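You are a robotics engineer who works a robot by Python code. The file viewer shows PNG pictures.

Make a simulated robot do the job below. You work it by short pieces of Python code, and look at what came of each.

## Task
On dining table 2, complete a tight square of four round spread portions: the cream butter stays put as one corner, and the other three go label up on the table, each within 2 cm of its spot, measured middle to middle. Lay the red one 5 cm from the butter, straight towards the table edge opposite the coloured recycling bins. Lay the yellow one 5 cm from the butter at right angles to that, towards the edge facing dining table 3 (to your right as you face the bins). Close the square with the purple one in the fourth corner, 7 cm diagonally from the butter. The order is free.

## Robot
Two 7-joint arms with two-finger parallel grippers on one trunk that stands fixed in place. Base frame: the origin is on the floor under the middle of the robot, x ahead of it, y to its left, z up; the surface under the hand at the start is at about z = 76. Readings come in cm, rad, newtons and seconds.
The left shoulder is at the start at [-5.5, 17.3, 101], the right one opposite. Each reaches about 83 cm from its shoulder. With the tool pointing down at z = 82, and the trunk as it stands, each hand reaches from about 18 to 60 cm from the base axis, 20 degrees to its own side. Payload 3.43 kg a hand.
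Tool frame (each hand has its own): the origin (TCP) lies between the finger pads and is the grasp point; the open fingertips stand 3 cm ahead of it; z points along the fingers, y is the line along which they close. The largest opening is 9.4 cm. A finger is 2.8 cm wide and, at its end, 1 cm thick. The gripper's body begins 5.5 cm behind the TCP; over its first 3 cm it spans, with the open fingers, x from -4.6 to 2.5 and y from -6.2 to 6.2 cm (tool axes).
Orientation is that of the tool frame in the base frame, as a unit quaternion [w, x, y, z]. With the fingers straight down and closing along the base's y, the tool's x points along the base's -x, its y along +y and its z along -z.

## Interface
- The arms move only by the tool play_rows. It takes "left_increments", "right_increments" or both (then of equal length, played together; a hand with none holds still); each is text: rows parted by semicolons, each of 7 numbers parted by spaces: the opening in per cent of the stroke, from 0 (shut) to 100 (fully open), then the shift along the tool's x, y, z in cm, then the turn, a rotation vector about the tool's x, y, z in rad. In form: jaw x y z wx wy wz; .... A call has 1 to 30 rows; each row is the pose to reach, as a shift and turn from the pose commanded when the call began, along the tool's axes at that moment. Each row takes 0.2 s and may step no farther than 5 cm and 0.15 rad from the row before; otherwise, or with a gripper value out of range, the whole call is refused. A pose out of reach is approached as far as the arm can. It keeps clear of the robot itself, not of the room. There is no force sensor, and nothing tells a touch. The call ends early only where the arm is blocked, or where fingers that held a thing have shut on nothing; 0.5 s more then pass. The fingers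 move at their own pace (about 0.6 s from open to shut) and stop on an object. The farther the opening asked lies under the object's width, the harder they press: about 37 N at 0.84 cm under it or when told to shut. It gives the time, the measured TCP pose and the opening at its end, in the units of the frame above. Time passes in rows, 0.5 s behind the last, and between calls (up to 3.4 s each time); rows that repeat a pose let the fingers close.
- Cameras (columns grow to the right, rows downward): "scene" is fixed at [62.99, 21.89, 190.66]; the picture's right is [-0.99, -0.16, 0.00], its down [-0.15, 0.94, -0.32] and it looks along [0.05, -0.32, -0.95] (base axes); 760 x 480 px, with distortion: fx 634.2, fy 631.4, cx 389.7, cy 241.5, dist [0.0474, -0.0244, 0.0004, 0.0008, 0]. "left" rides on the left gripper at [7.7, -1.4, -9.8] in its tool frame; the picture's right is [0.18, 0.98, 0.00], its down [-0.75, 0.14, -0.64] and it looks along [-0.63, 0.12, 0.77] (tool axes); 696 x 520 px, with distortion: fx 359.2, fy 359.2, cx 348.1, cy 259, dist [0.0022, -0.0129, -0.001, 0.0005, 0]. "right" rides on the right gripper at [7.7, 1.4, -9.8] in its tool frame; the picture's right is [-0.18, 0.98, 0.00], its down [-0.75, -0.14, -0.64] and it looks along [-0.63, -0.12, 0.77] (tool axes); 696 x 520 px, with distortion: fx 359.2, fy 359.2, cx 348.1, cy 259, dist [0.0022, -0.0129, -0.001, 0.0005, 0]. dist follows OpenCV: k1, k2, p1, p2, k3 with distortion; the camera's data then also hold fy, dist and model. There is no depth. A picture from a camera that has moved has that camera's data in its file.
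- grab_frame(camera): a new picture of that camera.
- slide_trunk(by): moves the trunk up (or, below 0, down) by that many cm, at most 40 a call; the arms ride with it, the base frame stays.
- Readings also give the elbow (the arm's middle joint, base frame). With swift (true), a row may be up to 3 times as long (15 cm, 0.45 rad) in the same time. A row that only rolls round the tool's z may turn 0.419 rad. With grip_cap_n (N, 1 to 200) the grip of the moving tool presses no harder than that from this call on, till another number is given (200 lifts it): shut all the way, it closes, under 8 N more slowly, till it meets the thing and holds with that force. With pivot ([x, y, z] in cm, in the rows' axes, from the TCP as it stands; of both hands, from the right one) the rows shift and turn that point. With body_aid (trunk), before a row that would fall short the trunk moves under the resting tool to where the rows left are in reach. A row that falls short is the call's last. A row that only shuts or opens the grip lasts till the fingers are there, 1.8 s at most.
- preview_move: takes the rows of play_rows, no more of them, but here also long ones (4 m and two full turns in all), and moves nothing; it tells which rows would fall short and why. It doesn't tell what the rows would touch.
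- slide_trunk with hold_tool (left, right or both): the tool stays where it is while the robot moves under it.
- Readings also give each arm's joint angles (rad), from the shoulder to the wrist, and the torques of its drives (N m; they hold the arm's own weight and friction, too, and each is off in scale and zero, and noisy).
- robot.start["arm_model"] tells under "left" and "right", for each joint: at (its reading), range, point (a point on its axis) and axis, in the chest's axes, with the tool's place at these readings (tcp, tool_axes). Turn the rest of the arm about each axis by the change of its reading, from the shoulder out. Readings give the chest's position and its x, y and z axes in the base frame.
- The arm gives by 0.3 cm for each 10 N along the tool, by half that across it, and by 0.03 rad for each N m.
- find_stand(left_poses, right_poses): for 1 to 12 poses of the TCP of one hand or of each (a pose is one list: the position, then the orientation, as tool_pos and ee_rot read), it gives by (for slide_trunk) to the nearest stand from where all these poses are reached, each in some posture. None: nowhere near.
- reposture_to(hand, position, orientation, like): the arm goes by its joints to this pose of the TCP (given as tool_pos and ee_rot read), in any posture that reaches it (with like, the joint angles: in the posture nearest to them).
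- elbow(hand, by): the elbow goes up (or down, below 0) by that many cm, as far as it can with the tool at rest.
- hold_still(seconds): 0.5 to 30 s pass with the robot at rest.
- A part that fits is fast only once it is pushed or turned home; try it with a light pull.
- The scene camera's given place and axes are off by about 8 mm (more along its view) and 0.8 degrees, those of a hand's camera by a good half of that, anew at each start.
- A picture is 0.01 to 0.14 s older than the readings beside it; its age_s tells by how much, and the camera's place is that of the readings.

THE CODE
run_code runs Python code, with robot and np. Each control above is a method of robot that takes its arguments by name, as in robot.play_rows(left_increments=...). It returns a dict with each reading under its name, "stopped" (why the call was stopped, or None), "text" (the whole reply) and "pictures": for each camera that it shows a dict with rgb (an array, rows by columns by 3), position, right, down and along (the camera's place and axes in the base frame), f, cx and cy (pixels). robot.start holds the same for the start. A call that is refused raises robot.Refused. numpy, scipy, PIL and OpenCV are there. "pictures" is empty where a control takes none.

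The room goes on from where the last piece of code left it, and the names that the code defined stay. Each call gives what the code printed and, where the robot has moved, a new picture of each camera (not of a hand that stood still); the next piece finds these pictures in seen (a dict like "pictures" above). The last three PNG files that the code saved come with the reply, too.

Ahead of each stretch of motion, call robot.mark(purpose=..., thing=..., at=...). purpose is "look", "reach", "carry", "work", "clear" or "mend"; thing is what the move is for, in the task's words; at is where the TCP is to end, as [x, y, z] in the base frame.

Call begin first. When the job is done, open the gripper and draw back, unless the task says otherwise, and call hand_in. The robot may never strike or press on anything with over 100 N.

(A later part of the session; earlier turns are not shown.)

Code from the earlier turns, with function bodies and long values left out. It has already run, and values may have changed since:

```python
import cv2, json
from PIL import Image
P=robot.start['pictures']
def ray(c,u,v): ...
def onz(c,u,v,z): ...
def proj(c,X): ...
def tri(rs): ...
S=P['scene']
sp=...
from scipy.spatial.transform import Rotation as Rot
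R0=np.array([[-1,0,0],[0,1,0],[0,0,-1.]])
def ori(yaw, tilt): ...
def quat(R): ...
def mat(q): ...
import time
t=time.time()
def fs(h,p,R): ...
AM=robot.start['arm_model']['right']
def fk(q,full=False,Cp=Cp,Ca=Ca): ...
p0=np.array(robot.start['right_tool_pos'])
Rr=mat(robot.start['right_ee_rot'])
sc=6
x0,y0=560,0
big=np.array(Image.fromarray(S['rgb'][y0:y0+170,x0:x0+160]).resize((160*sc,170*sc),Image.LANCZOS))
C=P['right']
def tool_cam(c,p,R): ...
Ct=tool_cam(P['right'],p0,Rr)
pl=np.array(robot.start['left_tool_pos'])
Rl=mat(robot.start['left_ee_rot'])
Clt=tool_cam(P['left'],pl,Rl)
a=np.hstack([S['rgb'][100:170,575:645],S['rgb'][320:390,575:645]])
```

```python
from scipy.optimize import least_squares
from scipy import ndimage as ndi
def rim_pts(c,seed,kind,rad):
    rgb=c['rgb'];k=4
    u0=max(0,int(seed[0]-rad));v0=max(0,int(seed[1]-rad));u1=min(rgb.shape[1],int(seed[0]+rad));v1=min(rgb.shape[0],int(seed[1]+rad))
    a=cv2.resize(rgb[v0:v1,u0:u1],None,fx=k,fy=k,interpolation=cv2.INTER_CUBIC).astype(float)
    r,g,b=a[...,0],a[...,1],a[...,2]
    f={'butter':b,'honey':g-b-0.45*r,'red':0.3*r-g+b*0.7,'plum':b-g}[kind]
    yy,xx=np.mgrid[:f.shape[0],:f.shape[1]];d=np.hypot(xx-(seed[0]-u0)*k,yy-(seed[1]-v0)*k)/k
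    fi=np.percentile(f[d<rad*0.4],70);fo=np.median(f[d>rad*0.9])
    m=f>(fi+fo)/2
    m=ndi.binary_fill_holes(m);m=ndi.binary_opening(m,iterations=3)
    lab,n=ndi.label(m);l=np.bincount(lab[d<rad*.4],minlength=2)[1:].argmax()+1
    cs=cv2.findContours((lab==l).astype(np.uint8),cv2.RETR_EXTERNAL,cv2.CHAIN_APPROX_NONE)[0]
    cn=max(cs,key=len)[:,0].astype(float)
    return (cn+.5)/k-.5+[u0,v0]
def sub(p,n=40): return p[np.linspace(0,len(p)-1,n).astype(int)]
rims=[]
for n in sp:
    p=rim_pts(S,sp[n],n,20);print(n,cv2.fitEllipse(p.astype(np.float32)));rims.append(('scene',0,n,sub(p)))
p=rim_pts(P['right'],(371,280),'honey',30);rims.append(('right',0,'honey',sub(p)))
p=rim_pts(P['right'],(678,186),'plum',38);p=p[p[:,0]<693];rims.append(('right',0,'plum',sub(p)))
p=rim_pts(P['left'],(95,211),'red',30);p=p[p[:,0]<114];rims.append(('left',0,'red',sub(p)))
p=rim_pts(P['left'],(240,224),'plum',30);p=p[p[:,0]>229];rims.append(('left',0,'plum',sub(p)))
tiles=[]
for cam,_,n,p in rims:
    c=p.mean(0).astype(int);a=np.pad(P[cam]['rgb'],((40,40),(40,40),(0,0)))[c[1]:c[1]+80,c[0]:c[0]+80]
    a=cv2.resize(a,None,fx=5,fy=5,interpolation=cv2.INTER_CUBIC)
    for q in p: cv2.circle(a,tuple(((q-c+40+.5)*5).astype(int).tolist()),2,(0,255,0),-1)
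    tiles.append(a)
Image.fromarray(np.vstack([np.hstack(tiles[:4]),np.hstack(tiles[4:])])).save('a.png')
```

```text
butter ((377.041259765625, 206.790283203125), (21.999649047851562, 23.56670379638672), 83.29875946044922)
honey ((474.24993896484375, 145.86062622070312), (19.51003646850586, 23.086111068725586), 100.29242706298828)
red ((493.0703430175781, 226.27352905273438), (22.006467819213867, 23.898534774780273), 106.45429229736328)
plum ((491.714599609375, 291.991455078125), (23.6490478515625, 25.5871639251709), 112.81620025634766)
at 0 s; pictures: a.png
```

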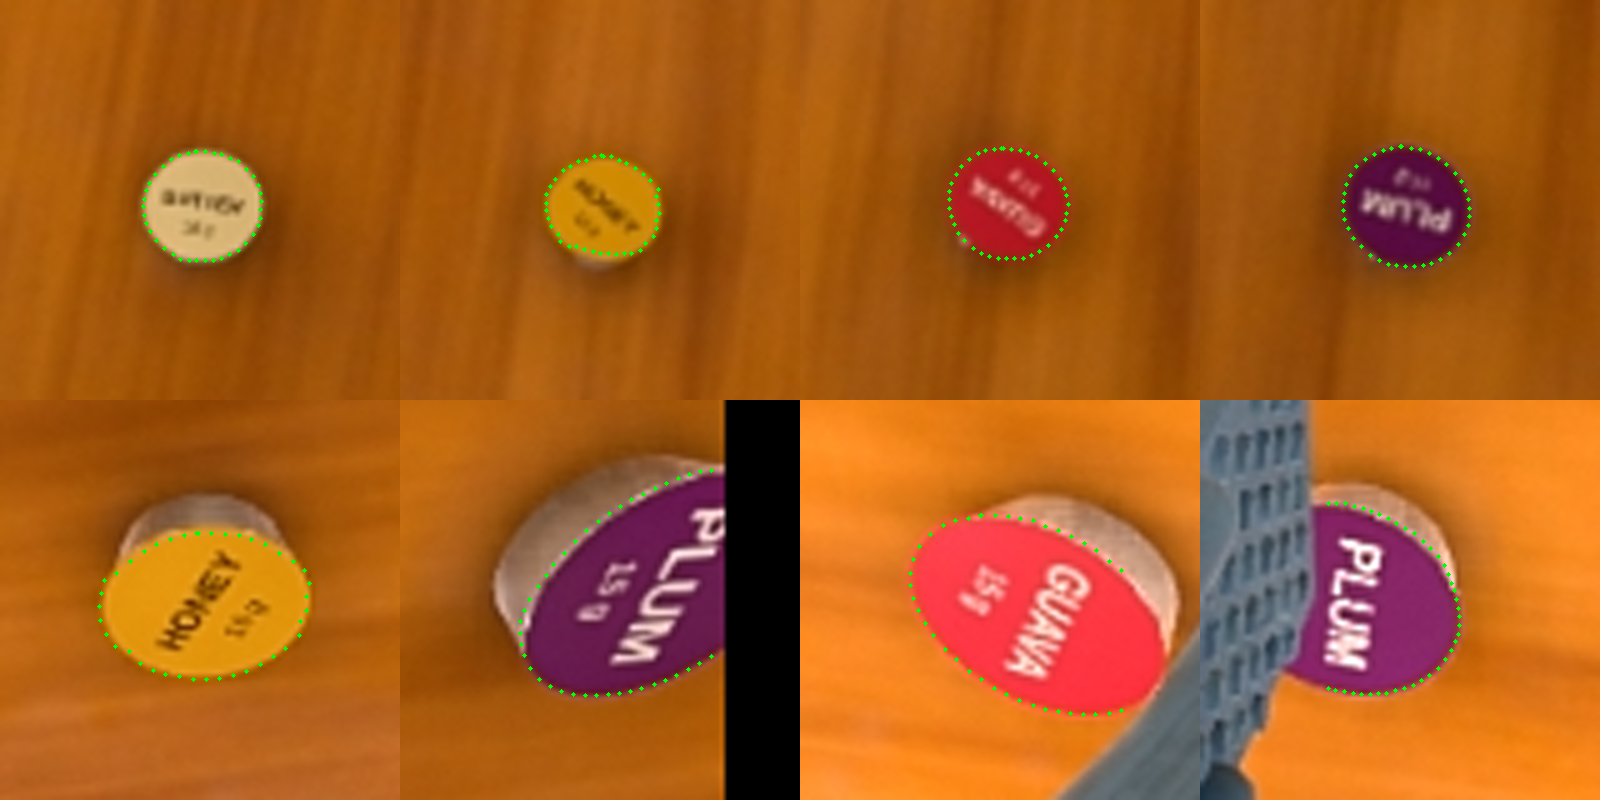

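```python
sp=dict(butter=(377.05,206.8),honey=(474.35,146.55),red=(493.25,226.25),plum=(491.85,291.9))
def edge_pts(c,a,b,n=12,w=5):
    a=np.array(a,float);b=np.array(b,float);t=(b-a)/np.linalg.norm(b-a);nn=np.array([-t[1],t[0]])
    ch=c['rgb'].astype(float);ch=ch[...,2]+0.5*ch[...,1];out=[]
    for s in np.linspace(0,1,n):
        p=a+(b-a)*s;ks=np.arange(-w,w+.01,.25)
        pr=np.mean([ndi.map_coordinates(ch,[(p[1]+ks*nn[1]+j*t[1]),(p[0]+ks*nn[0]+j*t[0])],order=1,mode='nearest') for j in(-2,-1,0,1,2)],0)
        g=np.abs(ndi.gaussian_filter1d(pr,2,order=1));out.append(p+nn*ks[g.argmax()])
    return np.array(out)
edges=[('scene',0,'R',edge_pts(S,(250,45.5),(345,57))),('scene',0,'R',edge_pts(S,(515,77),(580,85))),
('scene',0,'N',edge_pts(S,(621,150),(617.5,270))),('scene',0,'N',edge_pts(S,(612.5,400),(611.5,430))),
('scene',0,'F',edge_pts(S,(226,52),(198,150))),('scene',0,'F',edge_pts(S,(195,160),(153,310))),
('right',0,'R',edge_pts(P['right'],(52,8),(112,114))),
('left',0,'L',edge_pts(P['left'],(690,74),(638,154))),('left',0,'N',edge_pts(P['left'],(595,7),(688,35)))]
for cam,_,n,p in edges: print(cam,n,np.array([onz(P[cam],*q,76)[:2] for q in p[::3]]).ravel())
def corr(c,e):
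    d=dict(c);A=np.array([c['right'],c['down'],c['along']]).T
    d['position']=np.array(c['position'])+A@e[:3]
    A=A@Rot.from_rotvec(e[3:6]).as_matrix()
    d['right'],d['down'],d['along']=A.T
    return d
def rays(c,uv):
    K=np.array([[c['f'],0,c['cx']],[0,c.get('fy',c['f']),c['cy']],[0,0,1]])
    p=cv2.undistortPoints(np.array(uv,float).reshape(-1,1,2),K,np.array(c['dist']))[:,0]
    return np.c_[p,np.ones(len(p))]@np.array([c['right'],c['down'],c['along']])
def onzs(c,uv,z):
    d=rays(c,uv);o=np.array(c['position']);return o+d*((z-o[2])/d[:,2])[:,None]
Ct['position']=np.array([7.72,1.43,-9.82]);Clt['position']=np.array([7.72,-1.43,-9.82])
tipobs={'right':[((1,-1),(221.6,195.6)),((-1,-1),(246.6,249.1)),((1,1),(473.9,151.6)),((-1,1),(471.4,214.1))],
'left':[((1,-1),(224.4,158.6)),((-1,-1),(226,221)),((1,1),(484.4,203)),((-1,1),(457,257.6))]}
views={('scene',0):S,('right',0):dict(P['right']),('left',0):dict(P['left'])}
views[('right',0)]['position']=(P['right']['position']+p0+Rr@Ct['position'])/2
views[('left',0)]['position']=(P['left']['position']+pl+Rl@Clt['position'])/2
# scene points of known place
known=[(p0+Rr@np.array([-1.4,5.9,2.9]),(575+183/12-.5,100+603/12-.5)),(p0+Rr@np.array([1.4,5.9,2.9]),(575+380/12-.5,100+632/12-.5)),
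(pl+Rl@np.array([-1.4,5.9,2.9]),(575+(1012-840)/12-.5,320+590/12-.5))]
hrims=[r for r in rims if r[0]!='scene']
scobs=[(n,sp[n]) for n in sp]
def solve(verbose=True):
    names=sorted({n for n,_ in scobs}|{r[2] for r in hrims});vk=[k for k in views if k[0]!='scene']
    def unpack(x):
        E={'scene':x[0:6],'right':x[6:12],'left':x[12:18]}
        zt,zl,rad,hg,ang=x[18:23];ed=dict(zip('RLNF',x[23:27]))
        pos={n:x[27+2*i:29+2*i] for i,n in enumerate(names)};o=27+2*len(names)
        ve={k:x[o+6*i:o+6*i+6] for i,k in enumerate(vk)}
        return E,zt,zl,rad,hg,ang,ed,pos,ve
    def res(x,parts=False):
        E,zt,zl,rad,hg,ang,ed,pos,ve=unpack(x);r={}
        V={k:corr(v,E[k[0]]+ve.get(k,0)) for k,v in views.items()}
        r['prior']=np.r_[E['scene']/[.6,.6,1.2,.01,.01,.01],E['right']/[.3,.3,.5,.006,.006,.006],E['left']/[.3,.3,.5,.006,.006,.006],(zt-76)/.5,(hg-5)/.2]
        r['ve']=np.concatenate([ve[k]/[.07,.07,.07,.0012,.0012,.0012] for k in vk])
        for h,c in(('right',Ct),('left',Clt)):
            r['tip'+h]=(proj(corr(c,E[h]),[(1.4*a,hg*b,3) for (a,b),_ in tipobs[h]])-np.array([u for _,u in tipobs[h]])).ravel()/1.5
        r['known']=(proj(V[('scene',0)],[k for k,_ in known])-np.array([u for _,u in known])).ravel()/1.0
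        r['sc']=(proj(V[('scene',0)],[[*pos[n],zl] for n,_ in scobs])-np.array([u for _,u in scobs])).ravel()/.3
        for cam,i,n,p in hrims:
            c=V[(cam,i)];X=onzs(c,p,zl);s=np.linalg.norm(X.mean(0)-c['position'])/359
            r[f'rim{cam}{i}{n}']=(np.linalg.norm(X[:,:2]-pos[n],axis=1)-rad)/(s*2.0)
        for j,(cam,i,n,p) in enumerate(edges):
            c=V[(cam,i)];X=onzs(c,p,zt);nn=np.array([np.cos(ang),np.sin(ang)]) if n in'NF' else np.array([-np.sin(ang),np.cos(ang)])
            r[f'e{j}{cam}{n}']=(X[:,:2]@nn-ed[n])/.35
        return r if parts else np.concatenate(list(r.values()))
    init={n:onz(S,*u,78)[:2] for n,u in scobs}
    for cam,i,n,p in hrims: init.setdefault(n,onzs(views[(cam,i)],p,78).mean(0)[:2])
    x0=np.r_[np.zeros(18),76,77.8,2.2,5,0,-56,27,27,110,np.concatenate([init[n] for n in names]),np.zeros(6*len(vk))]
    s=least_squares(res,x0,loss='soft_l1',x_scale='jac');sd=np.sqrt(np.diag(np.linalg.inv(s.jac.T@s.jac)))
    U=unpack(s.x);D=unpack(sd)
    if verbose:
        for k in U[0]:print(k,U[0][k][:3],np.degrees(U[0][k][3:]))
        print('zt,zl,rad,hg,ang',np.round(U[1:6],3).tolist(),np.round(D[1:6],3).tolist(),{k:round(float(v),1) for k,v in U[6].items()})
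        for n in names:print(n,U[7][n],D[7][n])
        print({k:round(float(np.sqrt(np.mean(v**2))),2) for k,v in res(s.x,True).items()})
    return U
edges=edges[:-1]
U=solve()
```

```text
scene R [105.25 -55.01  99.7  -55.2   94.14 -55.32  88.6  -55.5 ]
scene R [ 49.09 -56.12  45.41 -56.34  41.75 -56.31  38.1  -56.4 ]
scene N [ 26.58 -42.6   26.48 -35.4   26.44 -28.45  26.41 -21.73]
scene N [26.08  6.56 26.03  7.95 25.98  9.33 26.01 10.72]
scene F [109.92 -52.62 109.9  -46.01 109.87 -39.59 109.89 -33.37]
scene F [109.78 -27.05 109.74 -18.15 109.74  -9.64 109.68  -1.5 ]
right R [ 28.45 -57.2   30.3  -57.18  32.28 -57.18  34.43 -57.19]
left L [30.45 27.59 32.2  27.58 34.05 27.59 36.03 27.61]
left N [27.81 16.64 27.82 18.81 27.84 21.05 27.84 23.36]
scene [-0.45  0.62 -0.02] [ 0.7  -0.62  0.76]
right [-0.06 -0.05  0.25] [-0.02  0.04  0.46]
left [-0.42 -0.37  0.72] [0.19 0.79 0.14]
zt,zl,rad,hg,ang [76.0, 77.558, 2.263, 4.912, -0.001] [0.5, 0.219, 0.023, 0.067, 0.005] {'R': -56.7, 'L': 27.0, 'N': 28.3, 'F': 112.0}
butter [ 74.33 -23.01] [0.24 0.18]
honey [ 57.26 -38.61] [0.17 0.16]
plum [50.89 -9.32] [0.14 0.11]
red [ 51.92 -22.21] [0.14 0.14]
{'prior': 0.99, 've': 0.25, 'tipright': 0.28, 'tipleft': 0.52, 'known': 1.1, 'sc': 0.39, 'rimright0honey': 0.29, 'rimright0plum': 0.15, 'rimleft0red': 0.08, 'rimleft0plum': 0.12, 'e0sceneR': 0.11, 'e1sceneR': 0.12, 'e2sceneN': 0.08, 'e3sceneN': 0.06, 'e4sceneF': 0.1, 'e5sceneF': 0.11, 'e6rightR': 0.03, 'e7leftL': 0.04}
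at 0 s; pictures: none, as the robot has not moved
```

```python
FL=np.diag([-1,-1,1.])
def maxx(y,z,R,lo=55,hi=90):
    b=None
    for i in range(7):
        m=(lo+hi)/2;r=fs('right',[m,y,z],R)
        if r is None: hi=m
        else: lo=m;b=r
    return round(lo,1),b
for z in [105,101,95,90,85,80,72,65]:
    print(z,maxx(-17.5,z,ori(0,90)))
for t_ in [55,60,65,70]:
    print(t_,maxx(-28.5,79,ori(-8,t_),62,78),maxx(-28.5,79,ori(-8,t_)@FL,62,78))
```

```text
105 (74.1, 0.0)
101 (74.1, 0.0)
95 (73.9, 0.0)
90 (73.0, 0.0)
85 (72.0, 0.0)
80 (72.2, -20.0)
72 (71.7, -20.0)
65 (70.0, -20.0)
55 (68.9, 0.0) (68.9, 0.0)
60 (69.5, 0.0) (69.5, 0.0)
65 (70.0, 0.0) (70.0, 0.0)
70 (70.2, 0.0) (70.2, 0.0)
at 0 s; pictures: scene
```

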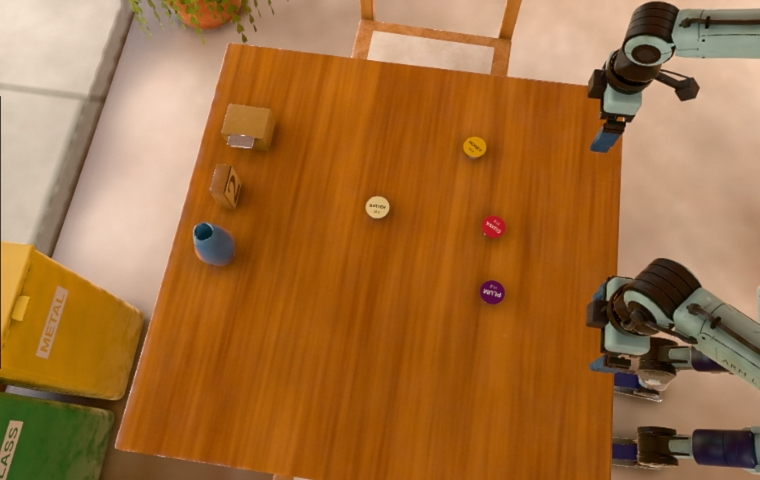

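```python
cur=dict(p=p0.copy(),R=Rr.copy())
def rowtxt(poses,p=None,R=None):
    p=cur['p'] if p is None else p;R=cur['R'] if R is None else R
    out=[]
    for j,q,Q in poses:
        d=R.T@(np.array(q)-p);w=Rot.from_matrix(R.T@Q).as_rotvec()
        out.append(' '.join([f'{j:.2f}']+[f'{v:.3f}' for v in d]+[f'{v:.5f}' for v in w]))
    return '; '.join(out)
def rz(a): return Rot.from_euler('z',a,degrees=True).as_matrix()
def prev(poses):
    try: return robot.preview_move(right_increments=rowtxt(poses))
    except robot.Refused as e: return {'text':'REF '+str(e)}
for t_ in [50,55,60,65,70]:
  for roll in [0,180,-180]:
    ps=[(100,[44,-38,90],ori(-4,t_/2)@rz(roll/2)),(100,[50,-38,84],ori(-8,t_)@rz(roll)),(100,[55,-38.3,79],ori(-8,t_)@rz(roll)),(100,[62,-30,82],ori(-8,t_)@rz(roll))]
    ps+=[(100,[x,-28.5,79],ori(-8,t_)@rz(roll)) for x in np.arange(68,75,.5)]
    r=prev(ps);print(t_,roll,r['text'][:700]);print()
print(r.keys())
```

```text
50 0 right hand would fall short: row 13, 14, 15, 16, 17, 18 (row 13: the arm is stretched; short by 0.8 cm and 0.0 rad; no clear posture reaches the last pose from here; with body_aid the robot looks for a place from which the rows are in reach)

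50 180 right hand would fall short: row 13, 14, 15, 16, 17, 18 (row 13: the arm is stretched; short by 0.8 cm and 0.0 rad; no clear posture reaches the last pose from here; with body_aid the robot looks for a place from which the rows are in reach)

50 -180 right hand would fall short: row 12, 13, 14, 15, 16, 17, 18 (row 12: the arm is stretched; short by 0.4 cm and 0.0 rad; no clear posture reaches the last pose from here; with body_aid the robot looks for a place from which the rows are in reach)

55 0 right hand would fall short: row 14, 15, 16, 17, 18 (row 14: the arm is stretched; short by 0.4 cm and 0.0 rad; no clear posture reaches the last pose from here; with body_aid the robot looks for a place from which the rows are in reach)

55 180 right hand would fall short: row 14, 15, 16, 17, 18 (row 14: the arm is stretched; short by 0.3 cm and 0.0 rad; no clear posture reaches the last pose from here; with body_aid the robot looks for a place from which the rows are in reach)

55 -180 right hand would fall short: row 14, 15, 16, 17, 18 (row 14: the arm is stretched; short by 0.5 cm and 0.0 rad; no clear posture reaches the last pose from here; with body_aid the robot looks for a place from which the rows are in reach)

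60 0 right hand would fall short: row 16, 17, 18 (row 16: the arm is stretched; short by 0.7 cm and 0.0 rad; no clear posture reaches the last pose from here; with body_aid the robot looks for a place from which the rows are in reach)

60 180 right hand would fall short: row 16, 17, 18 (row 16: the arm is stretched; short by 0.7 cm and 0.0 rad; no clear posture reaches the last pose from here; with body_aid the robot looks for a place from which the rows are in reach)

60 -180 right hand would fall short: row 16, 17, 18 (row 16: the arm is stretched; short by 0.6 cm and 0.0 rad; no clear posture reaches the last pose from here; with body_aid the robot looks for a place from which the rows are in reach)

65 0 right hand would fall short: row 17, 18 (row 17: the arm is stretched; short by 0.7 cm and 0.0 rad; no clear posture reaches the last pose from here; with body_aid the robot looks for a place from which the rows are in reach)

65 180 right hand would fall short: row 17, 18 (row 17: the arm is stretched; short by 0.7 cm and 0.0 rad; no clear posture reaches the last pose from here; with body_aid the robot looks for a place from which the rows are in reach)

65 -180 right hand would fall short: row 16, 17, 18 (row 16: the arm is stretched; short by 0.4 cm and 0.0 rad; no clear posture reaches the last pose from here; with body_aid the robot looks for a place from which the rows are in reach)

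70 0 right hand would fall short: row 17, 18 (row 17: the arm is stretched; short by 0.5 cm and 0.0 rad; no clear posture reaches the last pose from here; with body_aid the robot looks for a place from which the rows are in reach)

70 180 right hand would fall short: row 17, 18 (row 17: the arm is stretched; short by 0.4 cm and 0.0 rad; no clear posture reaches the last pose from here; with body_aid the robot looks for a place from which the rows are in reach)

70 -180 right hand would fall short: row 17, 18 (row 17: the arm is stretched; short by 0.4 cm and 0.0 rad; no clear posture reaches the last pose from here; with body_aid the robot looks for a place from which the rows are in reach)

dict_keys(['stopped', 'text', 'right hand would fall short', 'pictures'])
at 0 s; pictures: scene
```

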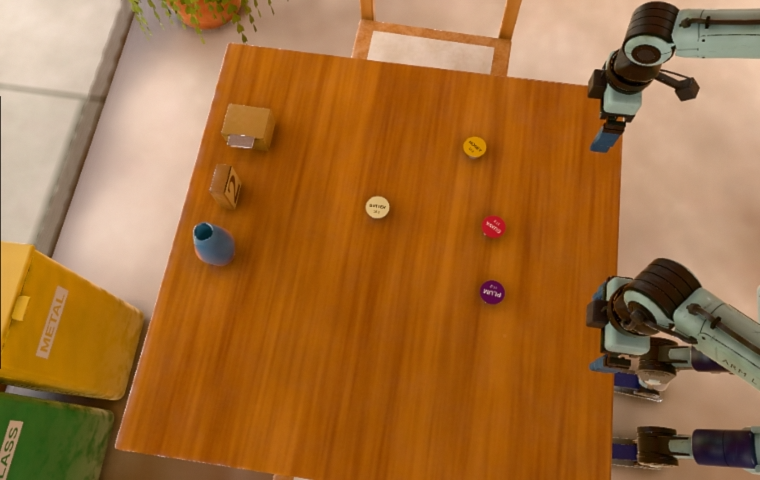

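```python
from scipy.spatial.transform import Slerp
lim=np.array(AM['range'])
def ik(p,R,q0,w=0.05):
    def f(q):
        a,B=fk(q);return np.r_[a-p,20*Rot.from_matrix(B@R.T).as_rotvec(),w*(q-q0)]
    s=least_squares(f,np.clip(q0,lim[:,0]+1e-3,lim[:,1]-1e-3),bounds=(lim[:,0],lim[:,1]));return s.x,np.linalg.norm(s.fun[:6])
q00=np.array(robot.start['right_joint angles'])
for roll in(180,-180):
    q=q00.copy();print(roll)
    for s in np.linspace(0,1,21)[1:]:
        q,e=ik(p0+(np.array([51,-37,86])-p0)*s,ori(-15*s,62*s)@rz(roll*s),q)
        if round(s*20)%4==0:print(round(s,2),q,round(e,2),fk(q,True)[2][3])
    last=(np.array([51,-37,86.]),-15)
    for p,yw in[([55.3,-38.1,79],-15),([62,-30,82],-5),([72.2,-28.9,79],-2),([60,-25,86],0),([49,-9.6,79],8),([58,-22,86],0),([67.2,-28.3,79],-5),([50,-22,79],-10),([67.7,-21.7,79],-40)]:
        for s in np.linspace(0,1,9)[1:]:
            q,e=ik(last[0]+(np.array(p)-last[0])*s,ori(last[1]+(yw-last[1])*s,62)@rz(roll),q)
        last=(np.array(p,float),yw);print(p,q,round(e,2),fk(q,True)[2][3])
```

```text
180
0.2 [ 0.14  0.25 -0.19  1.64 -0.23  0.81  0.42] 0.0 [  9.52 -30.04 127.02]
0.4 [ 0.06  0.27 -0.31  1.76 -0.13  0.47  1.03] 0.0 [  9.96 -29.54 127.  ]
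0.6 [ 0.05  0.32 -0.34  1.85  0.14  0.1   1.44] 0.0 [ 11.44 -29.36 126.15]
0.8 [ 0.43  0.41  0.11  1.91  0.25 -0.28  1.9 ] 0.0 [ 12.5  -33.05 123.23]
1.0 [ 0.67  0.59  0.43  1.9   0.16 -0.64  2.49] 0.0 [ 14.17 -37.06 118.02]
[55.3, -38.1, 79] [ 0.64  0.85  0.4   1.63  0.09 -0.62  2.46] 0.0 [ 18.04 -37.76 110.72]
[62, -30, 82] [ 0.45  0.89  0.37  1.43  0.17 -0.43  2.36] 0.0 [ 21.21 -33.52 110.45]
[72.2, -28.9, 79] [0.2  1.32 0.05 0.52 0.34 0.05 2.38] 0.0 [ 26.11 -24.87  98.76]
[60, -25, 86] [ 0.37  0.76  0.33  1.61  0.17 -0.45  2.4 ] 0.0 [ 20.09 -32.01 114.95]
[49, -9.6, 79] [ 0.24  0.88  0.37  2.03  0.13 -0.95  2.4 ] 0.0 [ 22.95 -28.6  112.3 ]
[58, -22, 86] [ 0.33  0.73  0.33  1.72  0.22 -0.55  2.39] 0.0 [ 19.94 -31.21 116.  ]
[67.2, -28.3, 79] [ 0.31  1.09  0.25  1.09  0.25 -0.31  2.34] 0.0 [ 24.49 -29.34 105.43]
[50, -22, 79] [ 0.36  0.82  0.32  2.    0.24 -0.99  2.49] 0.0 [ 21.06 -31.77 113.28]
[67.7, -21.7, 79] [ 0.03  1.39  0.4   0.66  1.03 -0.96  1.79] 0.0 [ 27.   -18.04  99.32]
-180
0.2 [ 0.29  0.25 -0.01  1.64 -0.3   0.82 -0.78] 0.0 [  9.16 -30.98 126.75]
0.4 [ 0.39  0.26  0.09  1.76 -0.37  0.49 -1.3 ] 0.0 [  9.07 -31.74 126.39]
0.6 [ 0.32  0.3  -0.01  1.85 -0.69  0.13 -1.55] 0.0 [ 10.49 -31.61 125.6 ]
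0.8 [-0.23  0.5  -0.73  1.91 -0.59 -0.34 -2.03] 0.0 [ 15.91 -25.01 124.37]
1.0 [-0.4   0.84 -1.03  1.9  -0.34 -0.73 -2.53] 0.0 [ 21.64 -17.82 119.02]
[55.3, -38.1, 79] [-0.23  1.06 -0.94  1.63 -0.28 -0.71 -2.48] 0.0 [ 25.33 -18.55 111.46]
[62, -30, 82] [-0.28  1.05 -0.86  1.43 -0.44 -0.55 -2.43] 0.0 [ 25.15 -17.12 112.02]
[72.2, -28.9, 79] [ 0.03  1.38 -0.68  0.52 -1.39 -0.22 -1.48] 0.0 [ 26.69 -21.72  98.8 ]
[60, -25, 86] [-0.52  1.05 -1.09  1.61 -0.54 -0.66 -2.23] 0.0 [ 23.35 -11.46 114.88]
[49, -9.6, 79] [-0.87  1.26 -1.03  2.03 -0.11 -0.93 -2.46] 0.0 [ 18.9    0.43 112.97]
[58, -22, 86] [-0.63  1.06 -1.11  1.72 -0.44 -0.68 -2.3 ] 0.0 [ 22.15  -8.96 115.95]
[67.2, -28.3, 79] [-0.24  1.28 -0.97  1.09 -0.51 -0.43 -2.13] 0.0 [ 26.75 -15.6  105.1 ]
[50, -22, 79] [-0.74  1.28 -1.14  2.   -0.03 -0.84 -2.34] 0.0 [ 21.48  -2.49 111.34]
[67.7, -21.7, 79] [-0.41  1.71 -1.66  0.66  0.38  0.49 -1.93] 0.0 [24.96 -7.17 96.11]
at 0 s; pictures: none, as the robot has not moved
```

```python
TILT=62
def O(yaw,t=None): return ori(yaw,TILT if t is None else t)@FL
def ease(n,a=0.2):
    t=(np.arange(n)+.5)/n;v=np.minimum(1,np.minimum(t,1-t)/a+.15);return np.cumsum(v)/v.sum()
log=[]
def play(poses,**kw):
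    r=robot.play_rows(right_increments=rowtxt(poses),**kw)
    if r['stopped'] is None: cur['p']=np.array(poses[-1][1],float);cur['R']=poses[-1][2]
    log.append(r)
    print('stopped',r['stopped'],'| pos',r['right_tool_pos'],'want',np.round(poses[-1][1],2),'roterr',np.degrees(Rot.from_matrix(mat(r['right_ee_rot'])@poses[-1][2].T).as_rotvec()),'gap',r['right_finger_gap'],'q',r['right_joint angles'],'elbow',r['right_elbow'],'chest',r['chest position'],'tq',r['right_joint torques'])
    return r
def steps(poses):
    p,R=cur['p'],cur['R'];o=[]
    for j,q,Q in poses:
        o.append((np.linalg.norm(q-p),Rot.from_matrix(R.T@Q).magnitude()));p,R=q,Q
    return np.max(o,0)
cur['R']=R0.copy()
hov=np.array([53.0,-37.7,84.5])
ps=[(100-28*s,p0+(hov-p0)*np.array([s,s,s**1.5]),ori(-12*s,TILT*s)@rz(180*s)) for s in ease(28,.12)]
print(steps(ps),prev(ps)['text'])
if steps(ps)[1]<.15 and 'short' not in prev(ps)['text'].replace('fall short: no',''):
    robot.mark(purpose='reach',thing='yellow spread portion',at=[55.3,-38.2,79.0])
    r=play(ps)
```

```text
[0.91 0.14] every row is in reach
stopped None | pos [53.15, -37.67, 84.58] want [ 53.  -37.7  84.5] roterr [-0.   -0.1  -0.05] gap 6.7 q [0.902, 0.754, 0.738, 1.782, 0.199, -0.588, 2.185] elbow [13.32, -41.19, 113.1] chest [-8.36, -0.15, 101.5] tq [-3.62, -14.45, 4.95, -2.14, -0.49, -0.84, 0.01]
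at 6 s; pictures: scene, right
```

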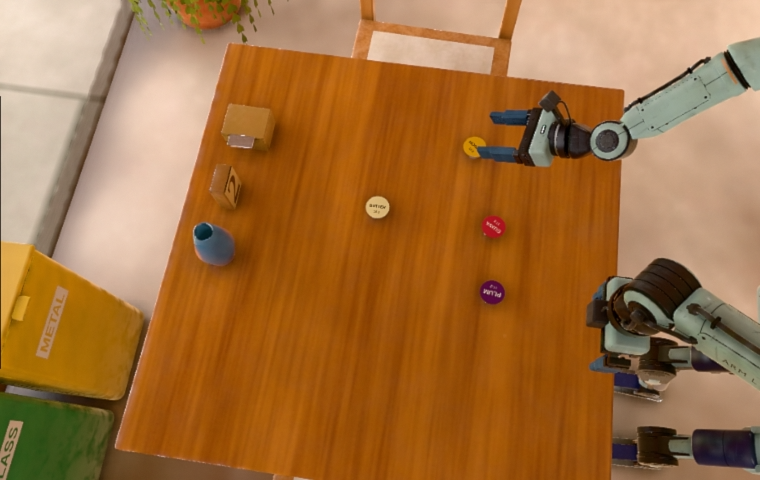

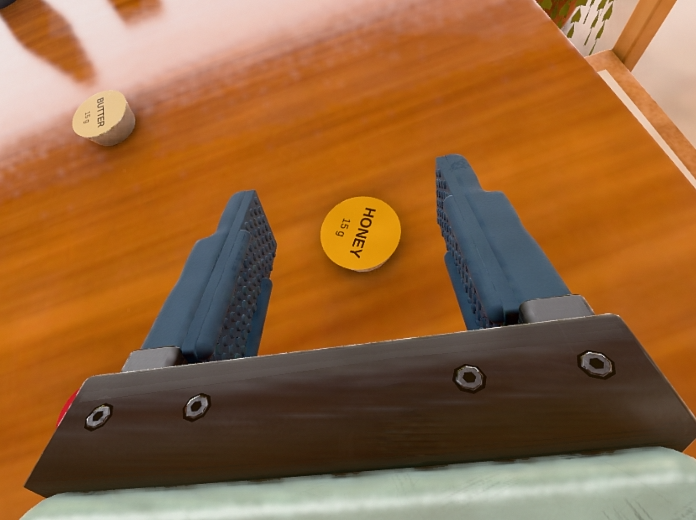

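```python
def addview(i,r,c):
    v=dict(c);Rm=mat(r['right_ee_rot'])
    est=[np.array(c['position']),np.array(r['right_tool_pos'])+Rm@Ct['position'],cur['p']+Rm@Ct['position']]
    print('cam est',est,'fk',fk(r['right_joint angles'])[0])
    v['position']=np.mean(est,0);views[('right',i)]=v;return v
def rim2(c,xy,z,rad=2.25,w=5,n=48,angs=None,it=2):
    # radial edge search round the predicted rim; c is a corrected camera
    img=cv2.cvtColor(c['rgb'],cv2.COLOR_RGB2LAB).astype(float);xy=np.array(xy,float)
    A=np.linspace(0,2*np.pi,n,endpoint=False) if angs is None else np.radians(angs)
    for k in range(it):
        pts=proj(c,np.c_[xy[0]+rad*np.cos(A),xy[1]+rad*np.sin(A),np.full(len(A),z)]);cc=proj(c,[*xy,z])[0];out=[]
        for p in pts:
            d=(p-cc)/np.linalg.norm(p-cc);ks=np.arange(-w,w+.01,.25)
            pr=np.array([ndi.map_coordinates(img[...,j],[p[1]+ks*d[1],p[0]+ks*d[0]],order=1,mode='nearest') for j in range(3)])
            g=np.linalg.norm(ndi.gaussian_filter1d(pr,2.5,order=1,axis=1),axis=0);out.append(p+d*ks[g.argmax()])
        out=np.array(out);X=onzs(c,out,z)[:,:2]
        s=least_squares(lambda x:np.linalg.norm(X-x[:2],axis=1)-x[2],[*xy,rad],loss='cauchy',f_scale=.03);xy=s.x[:2];rad=s.x[2];w=2.5
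    return out[np.abs(s.fun)<.1],xy,rad
def show(c,sets,fn,half=60,k=7):
    tiles=[]
    for p in sets:
        cc=p.mean(0).astype(int);a=np.pad(c['rgb'],((half,half),(half,half),(0,0)))[cc[1]:cc[1]+2*half,cc[0]:cc[0]+2*half]
        a=cv2.resize(a,None,fx=k,fy=k,interpolation=cv2.INTER_CUBIC)
        for q in p: cv2.circle(a,tuple(((q-cc+half+.5)*k).astype(int).tolist()),2,(0,255,0),-1)
        tiles.append(a);print('tile origin',cc-half)
    Image.fromarray(np.hstack(tiles)).save(fn)
v1=addview(1,r,seen['right']);c1=corr(v1,U[0]['right']);S1=seen['scene']
ph,xy,ra=rim2(c1,onz(c1,361,234,77.6)[:2],77.6);print(xy,ra,len(ph))
pb,xy,ra=rim2(c1,onz(c1,99,114,77.6)[:2],77.6,w=3);print(xy,ra,len(pb))
show(c1,[ph,pb],'a.png')
hrims+=[('right',1,'honey',ph),('right',1,'butter',pb)]
edges.append(('right',1,'R',edge_pts(c1,(545,12),(690,183),w=3)))
print(onzs(c1,edges[-1][3],76)[:,:2].ravel())
U=solve()
Image.fromarray(S1['rgb'][95:175,455:555]).resize((1200,960),Image.LANCZOS).save('b.png')
```

```text
cam est [array([ 47.78, -38.05,  95.96]), array([ 47.9 , -38.01,  96.  ]), array([ 47.75, -38.04,  95.92])] fk [ 53.09 -37.87  84.66]
[ 57.28 -38.38] 2.297215167581176 47
[ 74.82 -22.49] 2.3408073253648465 47
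tile origin [299 171]
tile origin [38 52]
[ 69.83 -56.67  67.98 -56.67  66.18 -56.53  64.55 -56.59  63.   -56.61
  61.51 -56.61  60.1  -56.6   58.75 -56.59  57.46 -56.58  56.23 -56.58
  55.05 -56.58  53.92 -56.57]
scene [-0.4   0.44  0.25] [ 0.61 -0.6   0.86]
right [-0.17 -0.1   0.34] [-0.19  0.44  0.47]
left [-0.38 -0.4   0.78] [0.07 0.68 0.06]
zt,zl,rad,hg,ang [75.971, 77.774, 2.26, 4.883, -0.002] [0.398, 0.178, 0.015, 0.06, 0.004] {'R': -56.5, 'L': 27.0, 'N': 28.3, 'F': 111.9}
butter [ 74.2  -22.95] [0.17 0.11]
honey [ 57.16 -38.42] [0.12 0.07]
plum [50.82 -9.29] [0.12 0.1 ]
red [ 51.86 -22.1 ] [0.11 0.1 ]
{'prior': 1.01, 've': 0.27, 'tipright': 0.33, 'tipleft': 0.54, 'known': 0.94, 'sc': 0.63, 'rimright0honey': 0.32, 'rimright0plum': 0.19, 'rimleft0red': 0.08, 'rimleft0plum': 0.11, 'rimright1honey': 0.11, 'rimright1butter': 0.16, 'e0sceneR': 0.11, 'e1sceneR': 0.11, 'e2sceneN': 0.08, 'e3sceneN': 0.07, 'e4sceneF': 0.1, 'e5sceneF': 0.1, 'e6rightR': 0.03, 'e7leftL': 0.06, 'e8rightR': 0.09}
at 6 s; pictures: a.png, b.png
```

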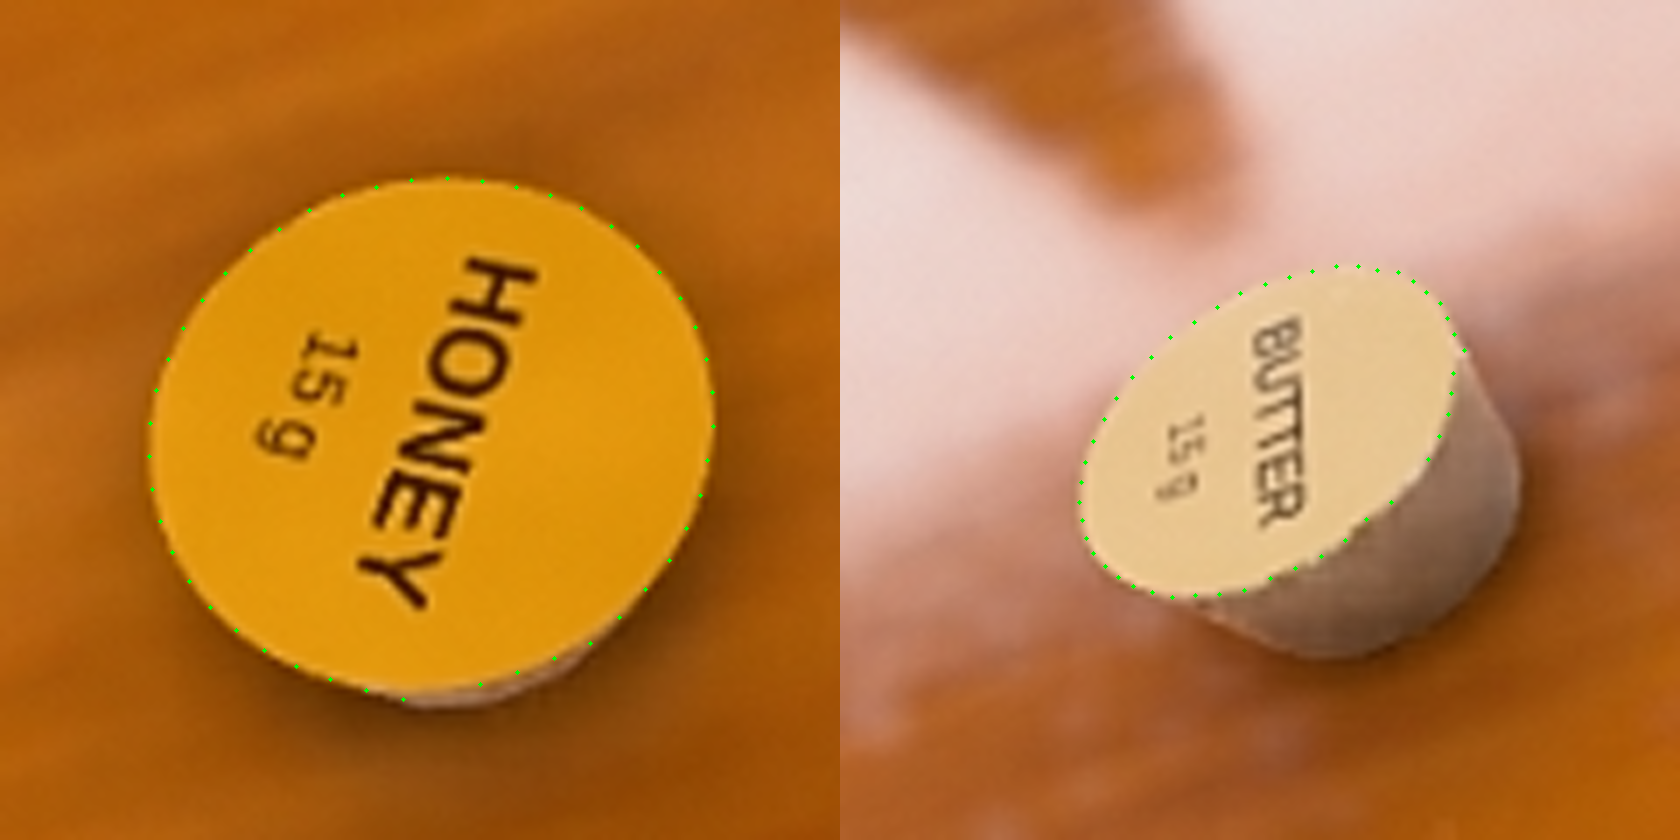

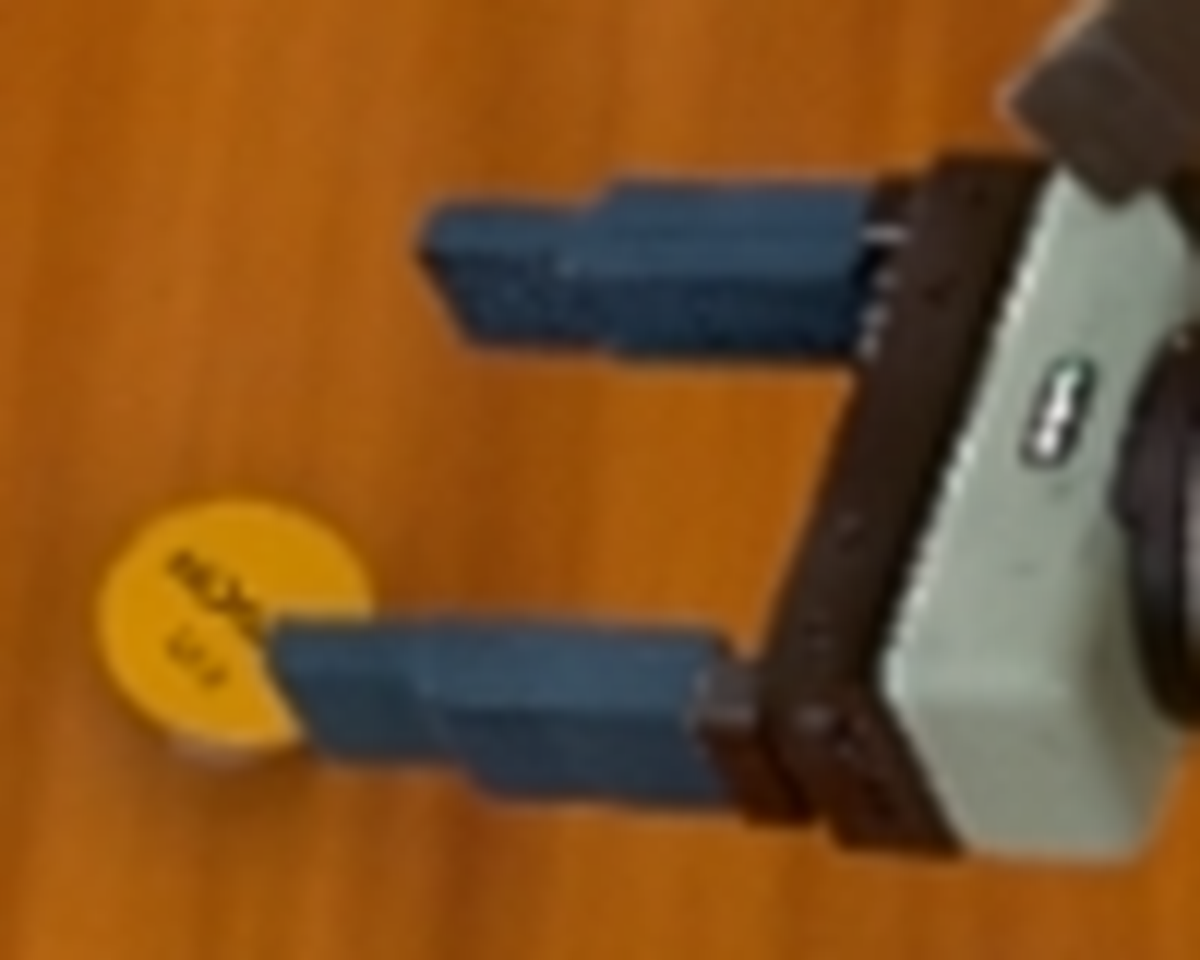

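```python
Rm=mat(r['right_ee_rot']);pm=(np.array(r['right_tool_pos'])+cur['p'])/2
g=3.37+0.2
known+=[(pm+Rm@np.array([1.4,g,3]),(455+414/12-.5,95+252/12-.5)),(pm+Rm@np.array([-1.4,g,3]),(455+468/12-.5,95+348/12-.5)),(pm+Rm@np.array([1.4,-g,3]),(455+268/12-.5,95+618/12-.5))]
print(proj(corr(S,U[0]['scene']),[k for k,_ in known]),[u for _,u in known])
U=solve()
c1=corr(v1,U[0]['right']);zl=U[2]
bb=np.array([(1518,465),(1521,490),(1514,535),(1490,585),(1450,625),(1400,650),(1345,658),(1300,652),(1270,640)],float);bb=(bb-[840,0])/7-.5+[38,52]
hb=np.array([(430,708),(470,709),(520,699),(565,677)],float)/7-.5+[299,171]
c0=corr(views[('right',0)],U[0]['right'])
hb0=np.array([(270,250),(330,203),(410,186),(490,203),(545,245)],float)/10-.5+[330,240]
pb0=np.array([(337,440),(360,360),(430,280),(540,210),(660,179)],float)/10-.5+[616,140]
def cfit(c,p,z):
    X=onzs(c,p,z)[:,:2];return least_squares(lambda x:np.linalg.norm(X-x[:2],axis=1)-x[2],[*X.mean(0),2.25]).x
obs=[(c1,bb,cfit(c1,pb,zl)),(c1,hb,cfit(c1,ph,zl)),(c0,hb0,cfit(c0,hrims[0][3],zl)),(c0,pb0,cfit(c0,hrims[1][3],zl))]
print([o[2] for o in obs])
s=least_squares(lambda x:np.concatenate([np.linalg.norm(onzs(c,p,zl-x[0])[:,:2]-m[:2],axis=1)-x[1] for c,p,m in obs]),[1.7,1.8]);print(s.x,s.fun)
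```

```text
[[589.12 151.31]
 [606.13 153.36]
 [588.08 369.36]
 [488.57 114.89]
 [493.37 123.58]
 [476.81 146.58]] [(589.75, 149.75), (606.1666666666666, 152.16666666666666), (588.8333333333334, 368.6666666666667), (489.0, 115.5), (493.5, 123.5), (476.8333333333333, 146.0)]
scene [-0.4   0.44  0.2 ] [ 0.61 -0.61  0.84]
right [-0.17 -0.11  0.35] [-0.19  0.44  0.45]
left [-0.39 -0.4   0.79] [0.08 0.7  0.06]
zt,zl,rad,hg,ang [75.974, 77.751, 2.262, 4.879, -0.002] [0.397, 0.138, 0.014, 0.055, 0.004] {'R': -56.5, 'L': 27.0, 'N': 28.3, 'F': 111.9}
butter [ 74.23 -22.94] [0.13 0.1 ]
honey [ 57.18 -38.42] [0.09 0.06]
plum [50.82 -9.28] [0.11 0.09]
red [ 51.87 -22.09] [0.09 0.09]
{'prior': 1.01, 've': 0.27, 'tipright': 0.34, 'tipleft': 0.55, 'known': 0.71, 'sc': 0.6, 'rimright0honey': 0.32, 'rimright0plum': 0.19, 'rimleft0red': 0.08, 'rimleft0plum': 0.11, 'rimright1honey': 0.11, 'rimright1butter': 0.16, 'e0sceneR': 0.12, 'e1sceneR': 0.11, 'e2sceneN': 0.08, 'e3sceneN': 0.07, 'e4sceneF': 0.1, 'e5sceneF': 0.09, 'e6rightR': 0.03, 'e7leftL': 0.06, 'e8rightR': 0.09}
[array([ 74.26, -22.91,   2.28]), array([ 57.18, -38.4 ,   2.26]), array([ 57.18, -38.49,   2.23]), array([50.74, -9.26,  2.3 ])]
[1.75 1.75] [-0.04 -0.07 -0.04  0.05  0.09  0.03 -0.06 -0.08 -0.01  0.02  0.04  0.05
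  0.05  0.    0.05  0.08  0.07  0.08 -0.01 -0.04 -0.1  -0.12 -0.04]
at 6 s; pictures: none, as the robot has not moved
```

```python
def fwd(y): return np.array([np.cos(np.radians(y)),np.sin(np.radians(y)),0])
def lft(y): return np.array([-np.sin(np.radians(y)),np.cos(np.radians(y)),0])
ZG=79.0
gp=np.array([57.18,-38.41,ZG])-1.9*fwd(-12)
a=cur['p'].copy()
ps=[(72,a+(gp-a)*s,O(-12)) for s in ease(6,.35)]+[(72,gp,O(-12)),(0,gp,O(-12))]
robot.mark(purpose='reach',thing='yellow spread portion',at=gp.tolist())
r=play(ps,grip_cap_n=10)
```

```text
stopped None | pos [55.49, -38.01, 79.01] want [ 55.32 -38.01  79.  ] roterr [-0.   -0.1  -0.05] gap 4.29 q [0.843, 0.927, 0.684, 1.62, 0.112, -0.586, 2.19] elbow [15.31, -41.24, 107.81] chest [-8.46, -0.04, 101.4] tq [-4.08, -15.04, 4.8, -1.78, -0.43, -0.68, 0.05]
at 10 s; pictures: scene, right
```

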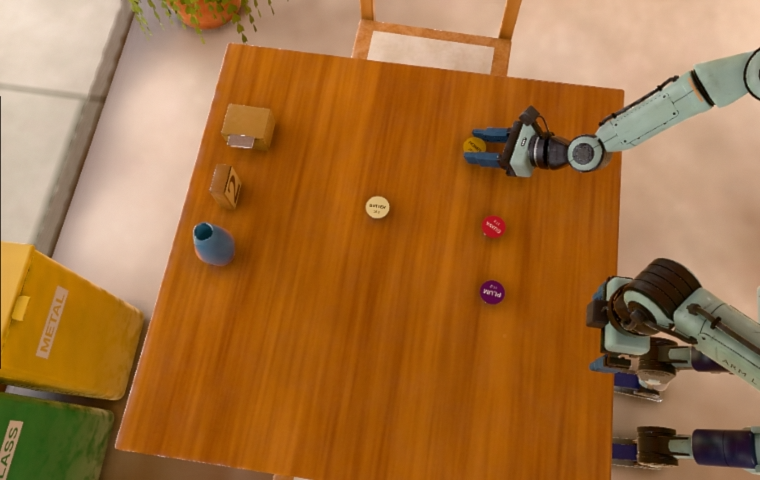

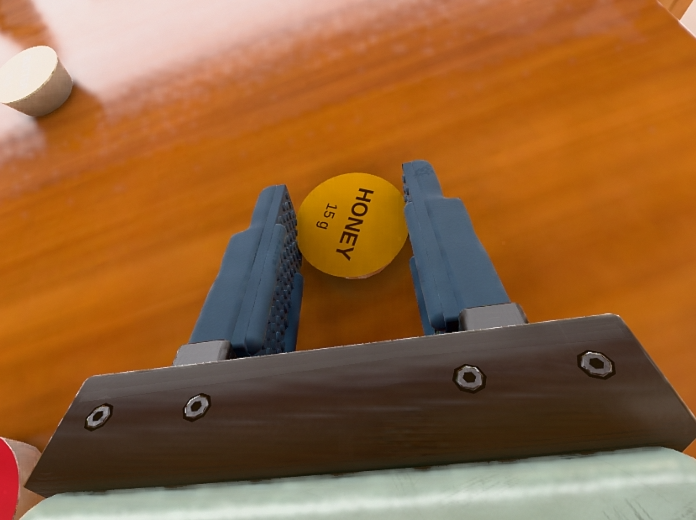

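```python
v2=addview(2,r,seen['right']);c2=corr(v2,U[0]['right'])
angs=np.r_[np.arange(-70,66,8),np.arange(110,230,8)]
ph2,xy,ra=rim2(c2,onz(c2,354,225,77.75)[:2],77.75,angs=angs);print(xy,ra,len(ph2))
show(c2,[ph2],'a.png',half=110,k=5)
def inhand(c,xy,z=77.75):
    # point in tool frame, by way of the camera only
    ct=corr(Ct,U[0]['right']);A=np.array([c['right'],c['down'],c['along']]);B=np.array([ct['right'],ct['down'],ct['along']])
    return ct['position']+B.T@(A@(np.array([*xy,z])-c['position']))
hy=inhand(c2,xy);print('in tool',hy,'offset',O(0)@hy)
ct=corr(Ct,U[0]['right'])
for uv in[(285,185),(266,187),(262,192),(403,164),(425,160),(431,163)]:print(uv,onz(ct,*uv,3))
for yw in (0,-3,-8):
    print(yw,prev([(0,[x,-28.8,79],O(yw)) for x in [65,70,72,72.4,72.8,73.2,73.6,74]])['text'][:130])
```

```text
cam est [array([ 50.17, -38.28,  90.42]), array([ 50.24, -38.35,  90.43]), array([ 50.07, -38.36,  90.42])] fk [ 55.46 -38.17  79.19]
[ 57.24 -38.36] 2.2858252028889514 32
tile origin [238 113]
in tool [-0.28  0.    2.21] offset [ 1.83 -0.   -1.28]
(285, 185) [ 1.36 -2.27  3.  ]
(266, 187) [ 1.41 -3.01  3.  ]
(262, 192) [ 1.23 -3.24  3.  ]
(403, 164) [1.37 2.3  3.  ]
(425, 160) [1.38 3.11 3.  ]
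(431, 163) [1.22 3.32 3.  ]
0 right hand would fall short: row 6, 7, 8 (row 6: the arm is stretched; short by 0.5 cm and 0.0 rad; no clear posture reaches the l
-3 right hand would fall short: row 6, 7, 8 (row 6: the arm is stretched; short by 0.4 cm and 0.0 rad; no clear posture reaches the l
-8 right hand would fall short: row 7, 8 (row 7: the arm is stretched; short by 0.6 cm and 0.0 rad; no clear posture reaches the last
at 10 s; pictures: scene, a.png
```

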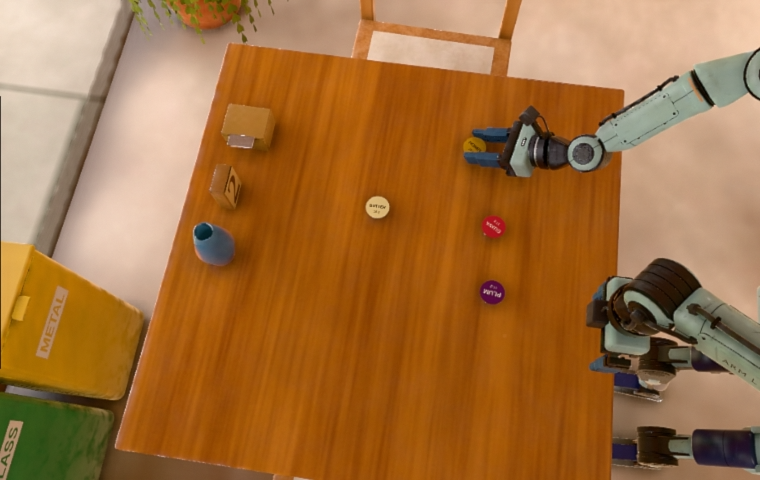

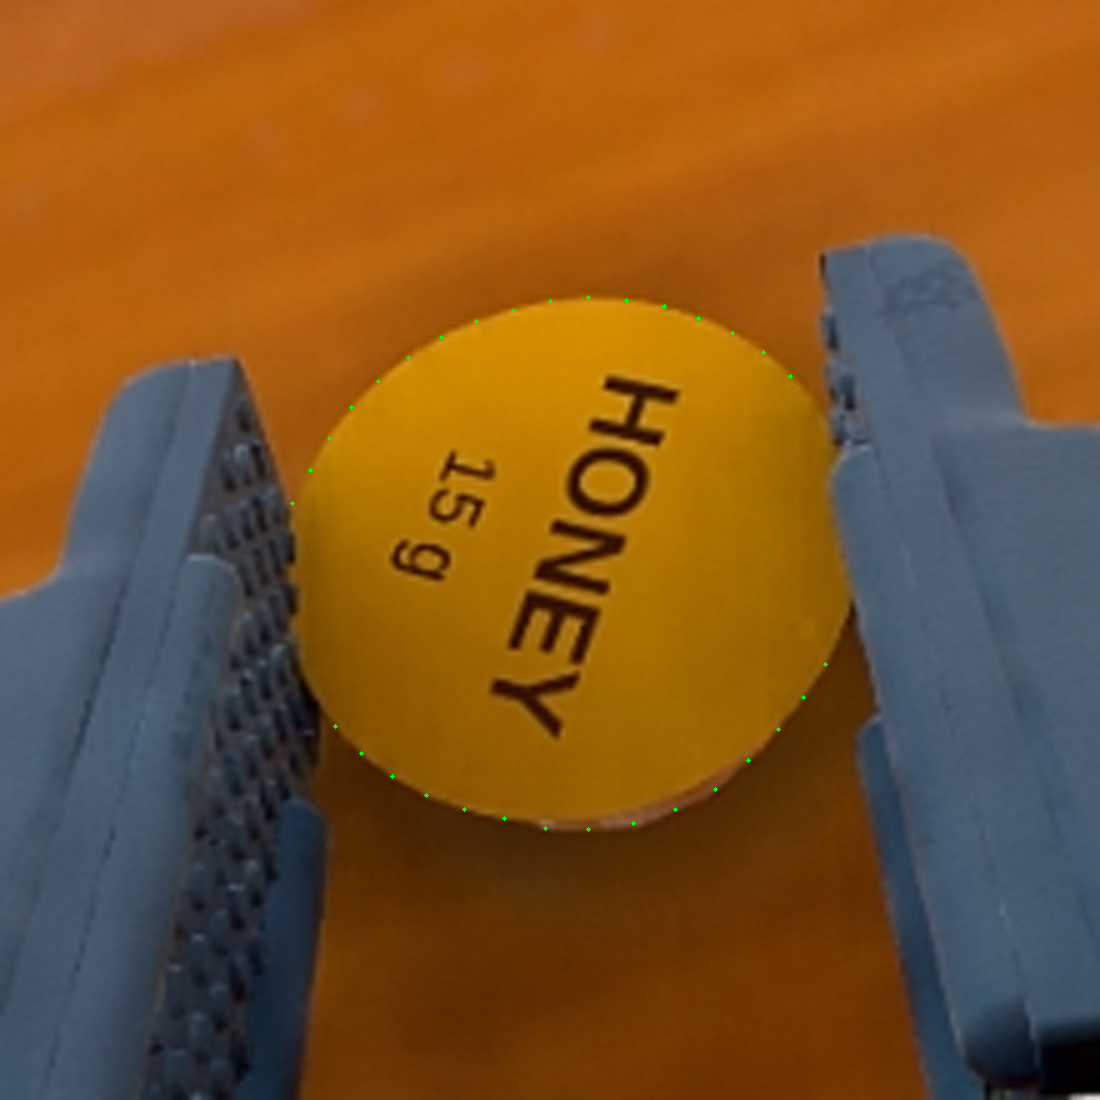

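```python
from math import comb
cur['yaw']=-12
def bez(ctrl,n,yaw1,j0,j1=None,a=.3,ywin=(0,1),jwin=(0,1),t0=None,t1=None):
    ctrl=np.array(ctrl,float);m=len(ctrl)-1;T=np.linspace(0,1,400)
    B=sum(comb(m,i)*((1-T)**(m-i)*T**i)[:,None]*ctrl[i] for i in range(m+1))
    L=np.r_[0,np.cumsum(np.linalg.norm(np.diff(B,axis=0),axis=1))];L/=L[-1];out=[]
    j1=j0 if j1 is None else j1
    def sm(s,w):
        u=np.clip((s-w[0])/(w[1]-w[0]),0,1);return u*u*(3-2*u)
    for s in ease(n,a):
        p=np.array([np.interp(s,L,B[:,k]) for k in range(3)])
        out.append((j0+(j1-j0)*sm(s,jwin),p,O(cur['yaw']+(yaw1-cur['yaw'])*sm(s,ywin))))
    return out
a=cur['p'].copy();b=np.array([70.4,-28.7,79.9])
ps=bez([a,a+[0,0,5],b+[-4,-.5,3],b],12,-2,0)
print(steps(ps),prev(ps)['text'])
robot.mark(purpose='carry',thing='yellow spread portion',at=[72.2,-28.7,79.0])
r=play(ps);cur['yaw']=-2
```

```text
[2.11 0.03] every row is in reach
stopped None | pos [70.21, -28.68, 80.09] want [ 70.4 -28.7  79.9] roterr [ 0.1  -0.01  0.05] gap 4.29 q [0.311, 1.183, 0.325, 0.82, 0.571, -0.12, 1.916] elbow [25.08, -28.5, 102.41] chest [-8.45, -0.04, 101.4] tq [-7.56, -17.84, 3.03, -3.85, -0.09, -0.46, 0.0]
at 13 s; pictures: scene, right
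```

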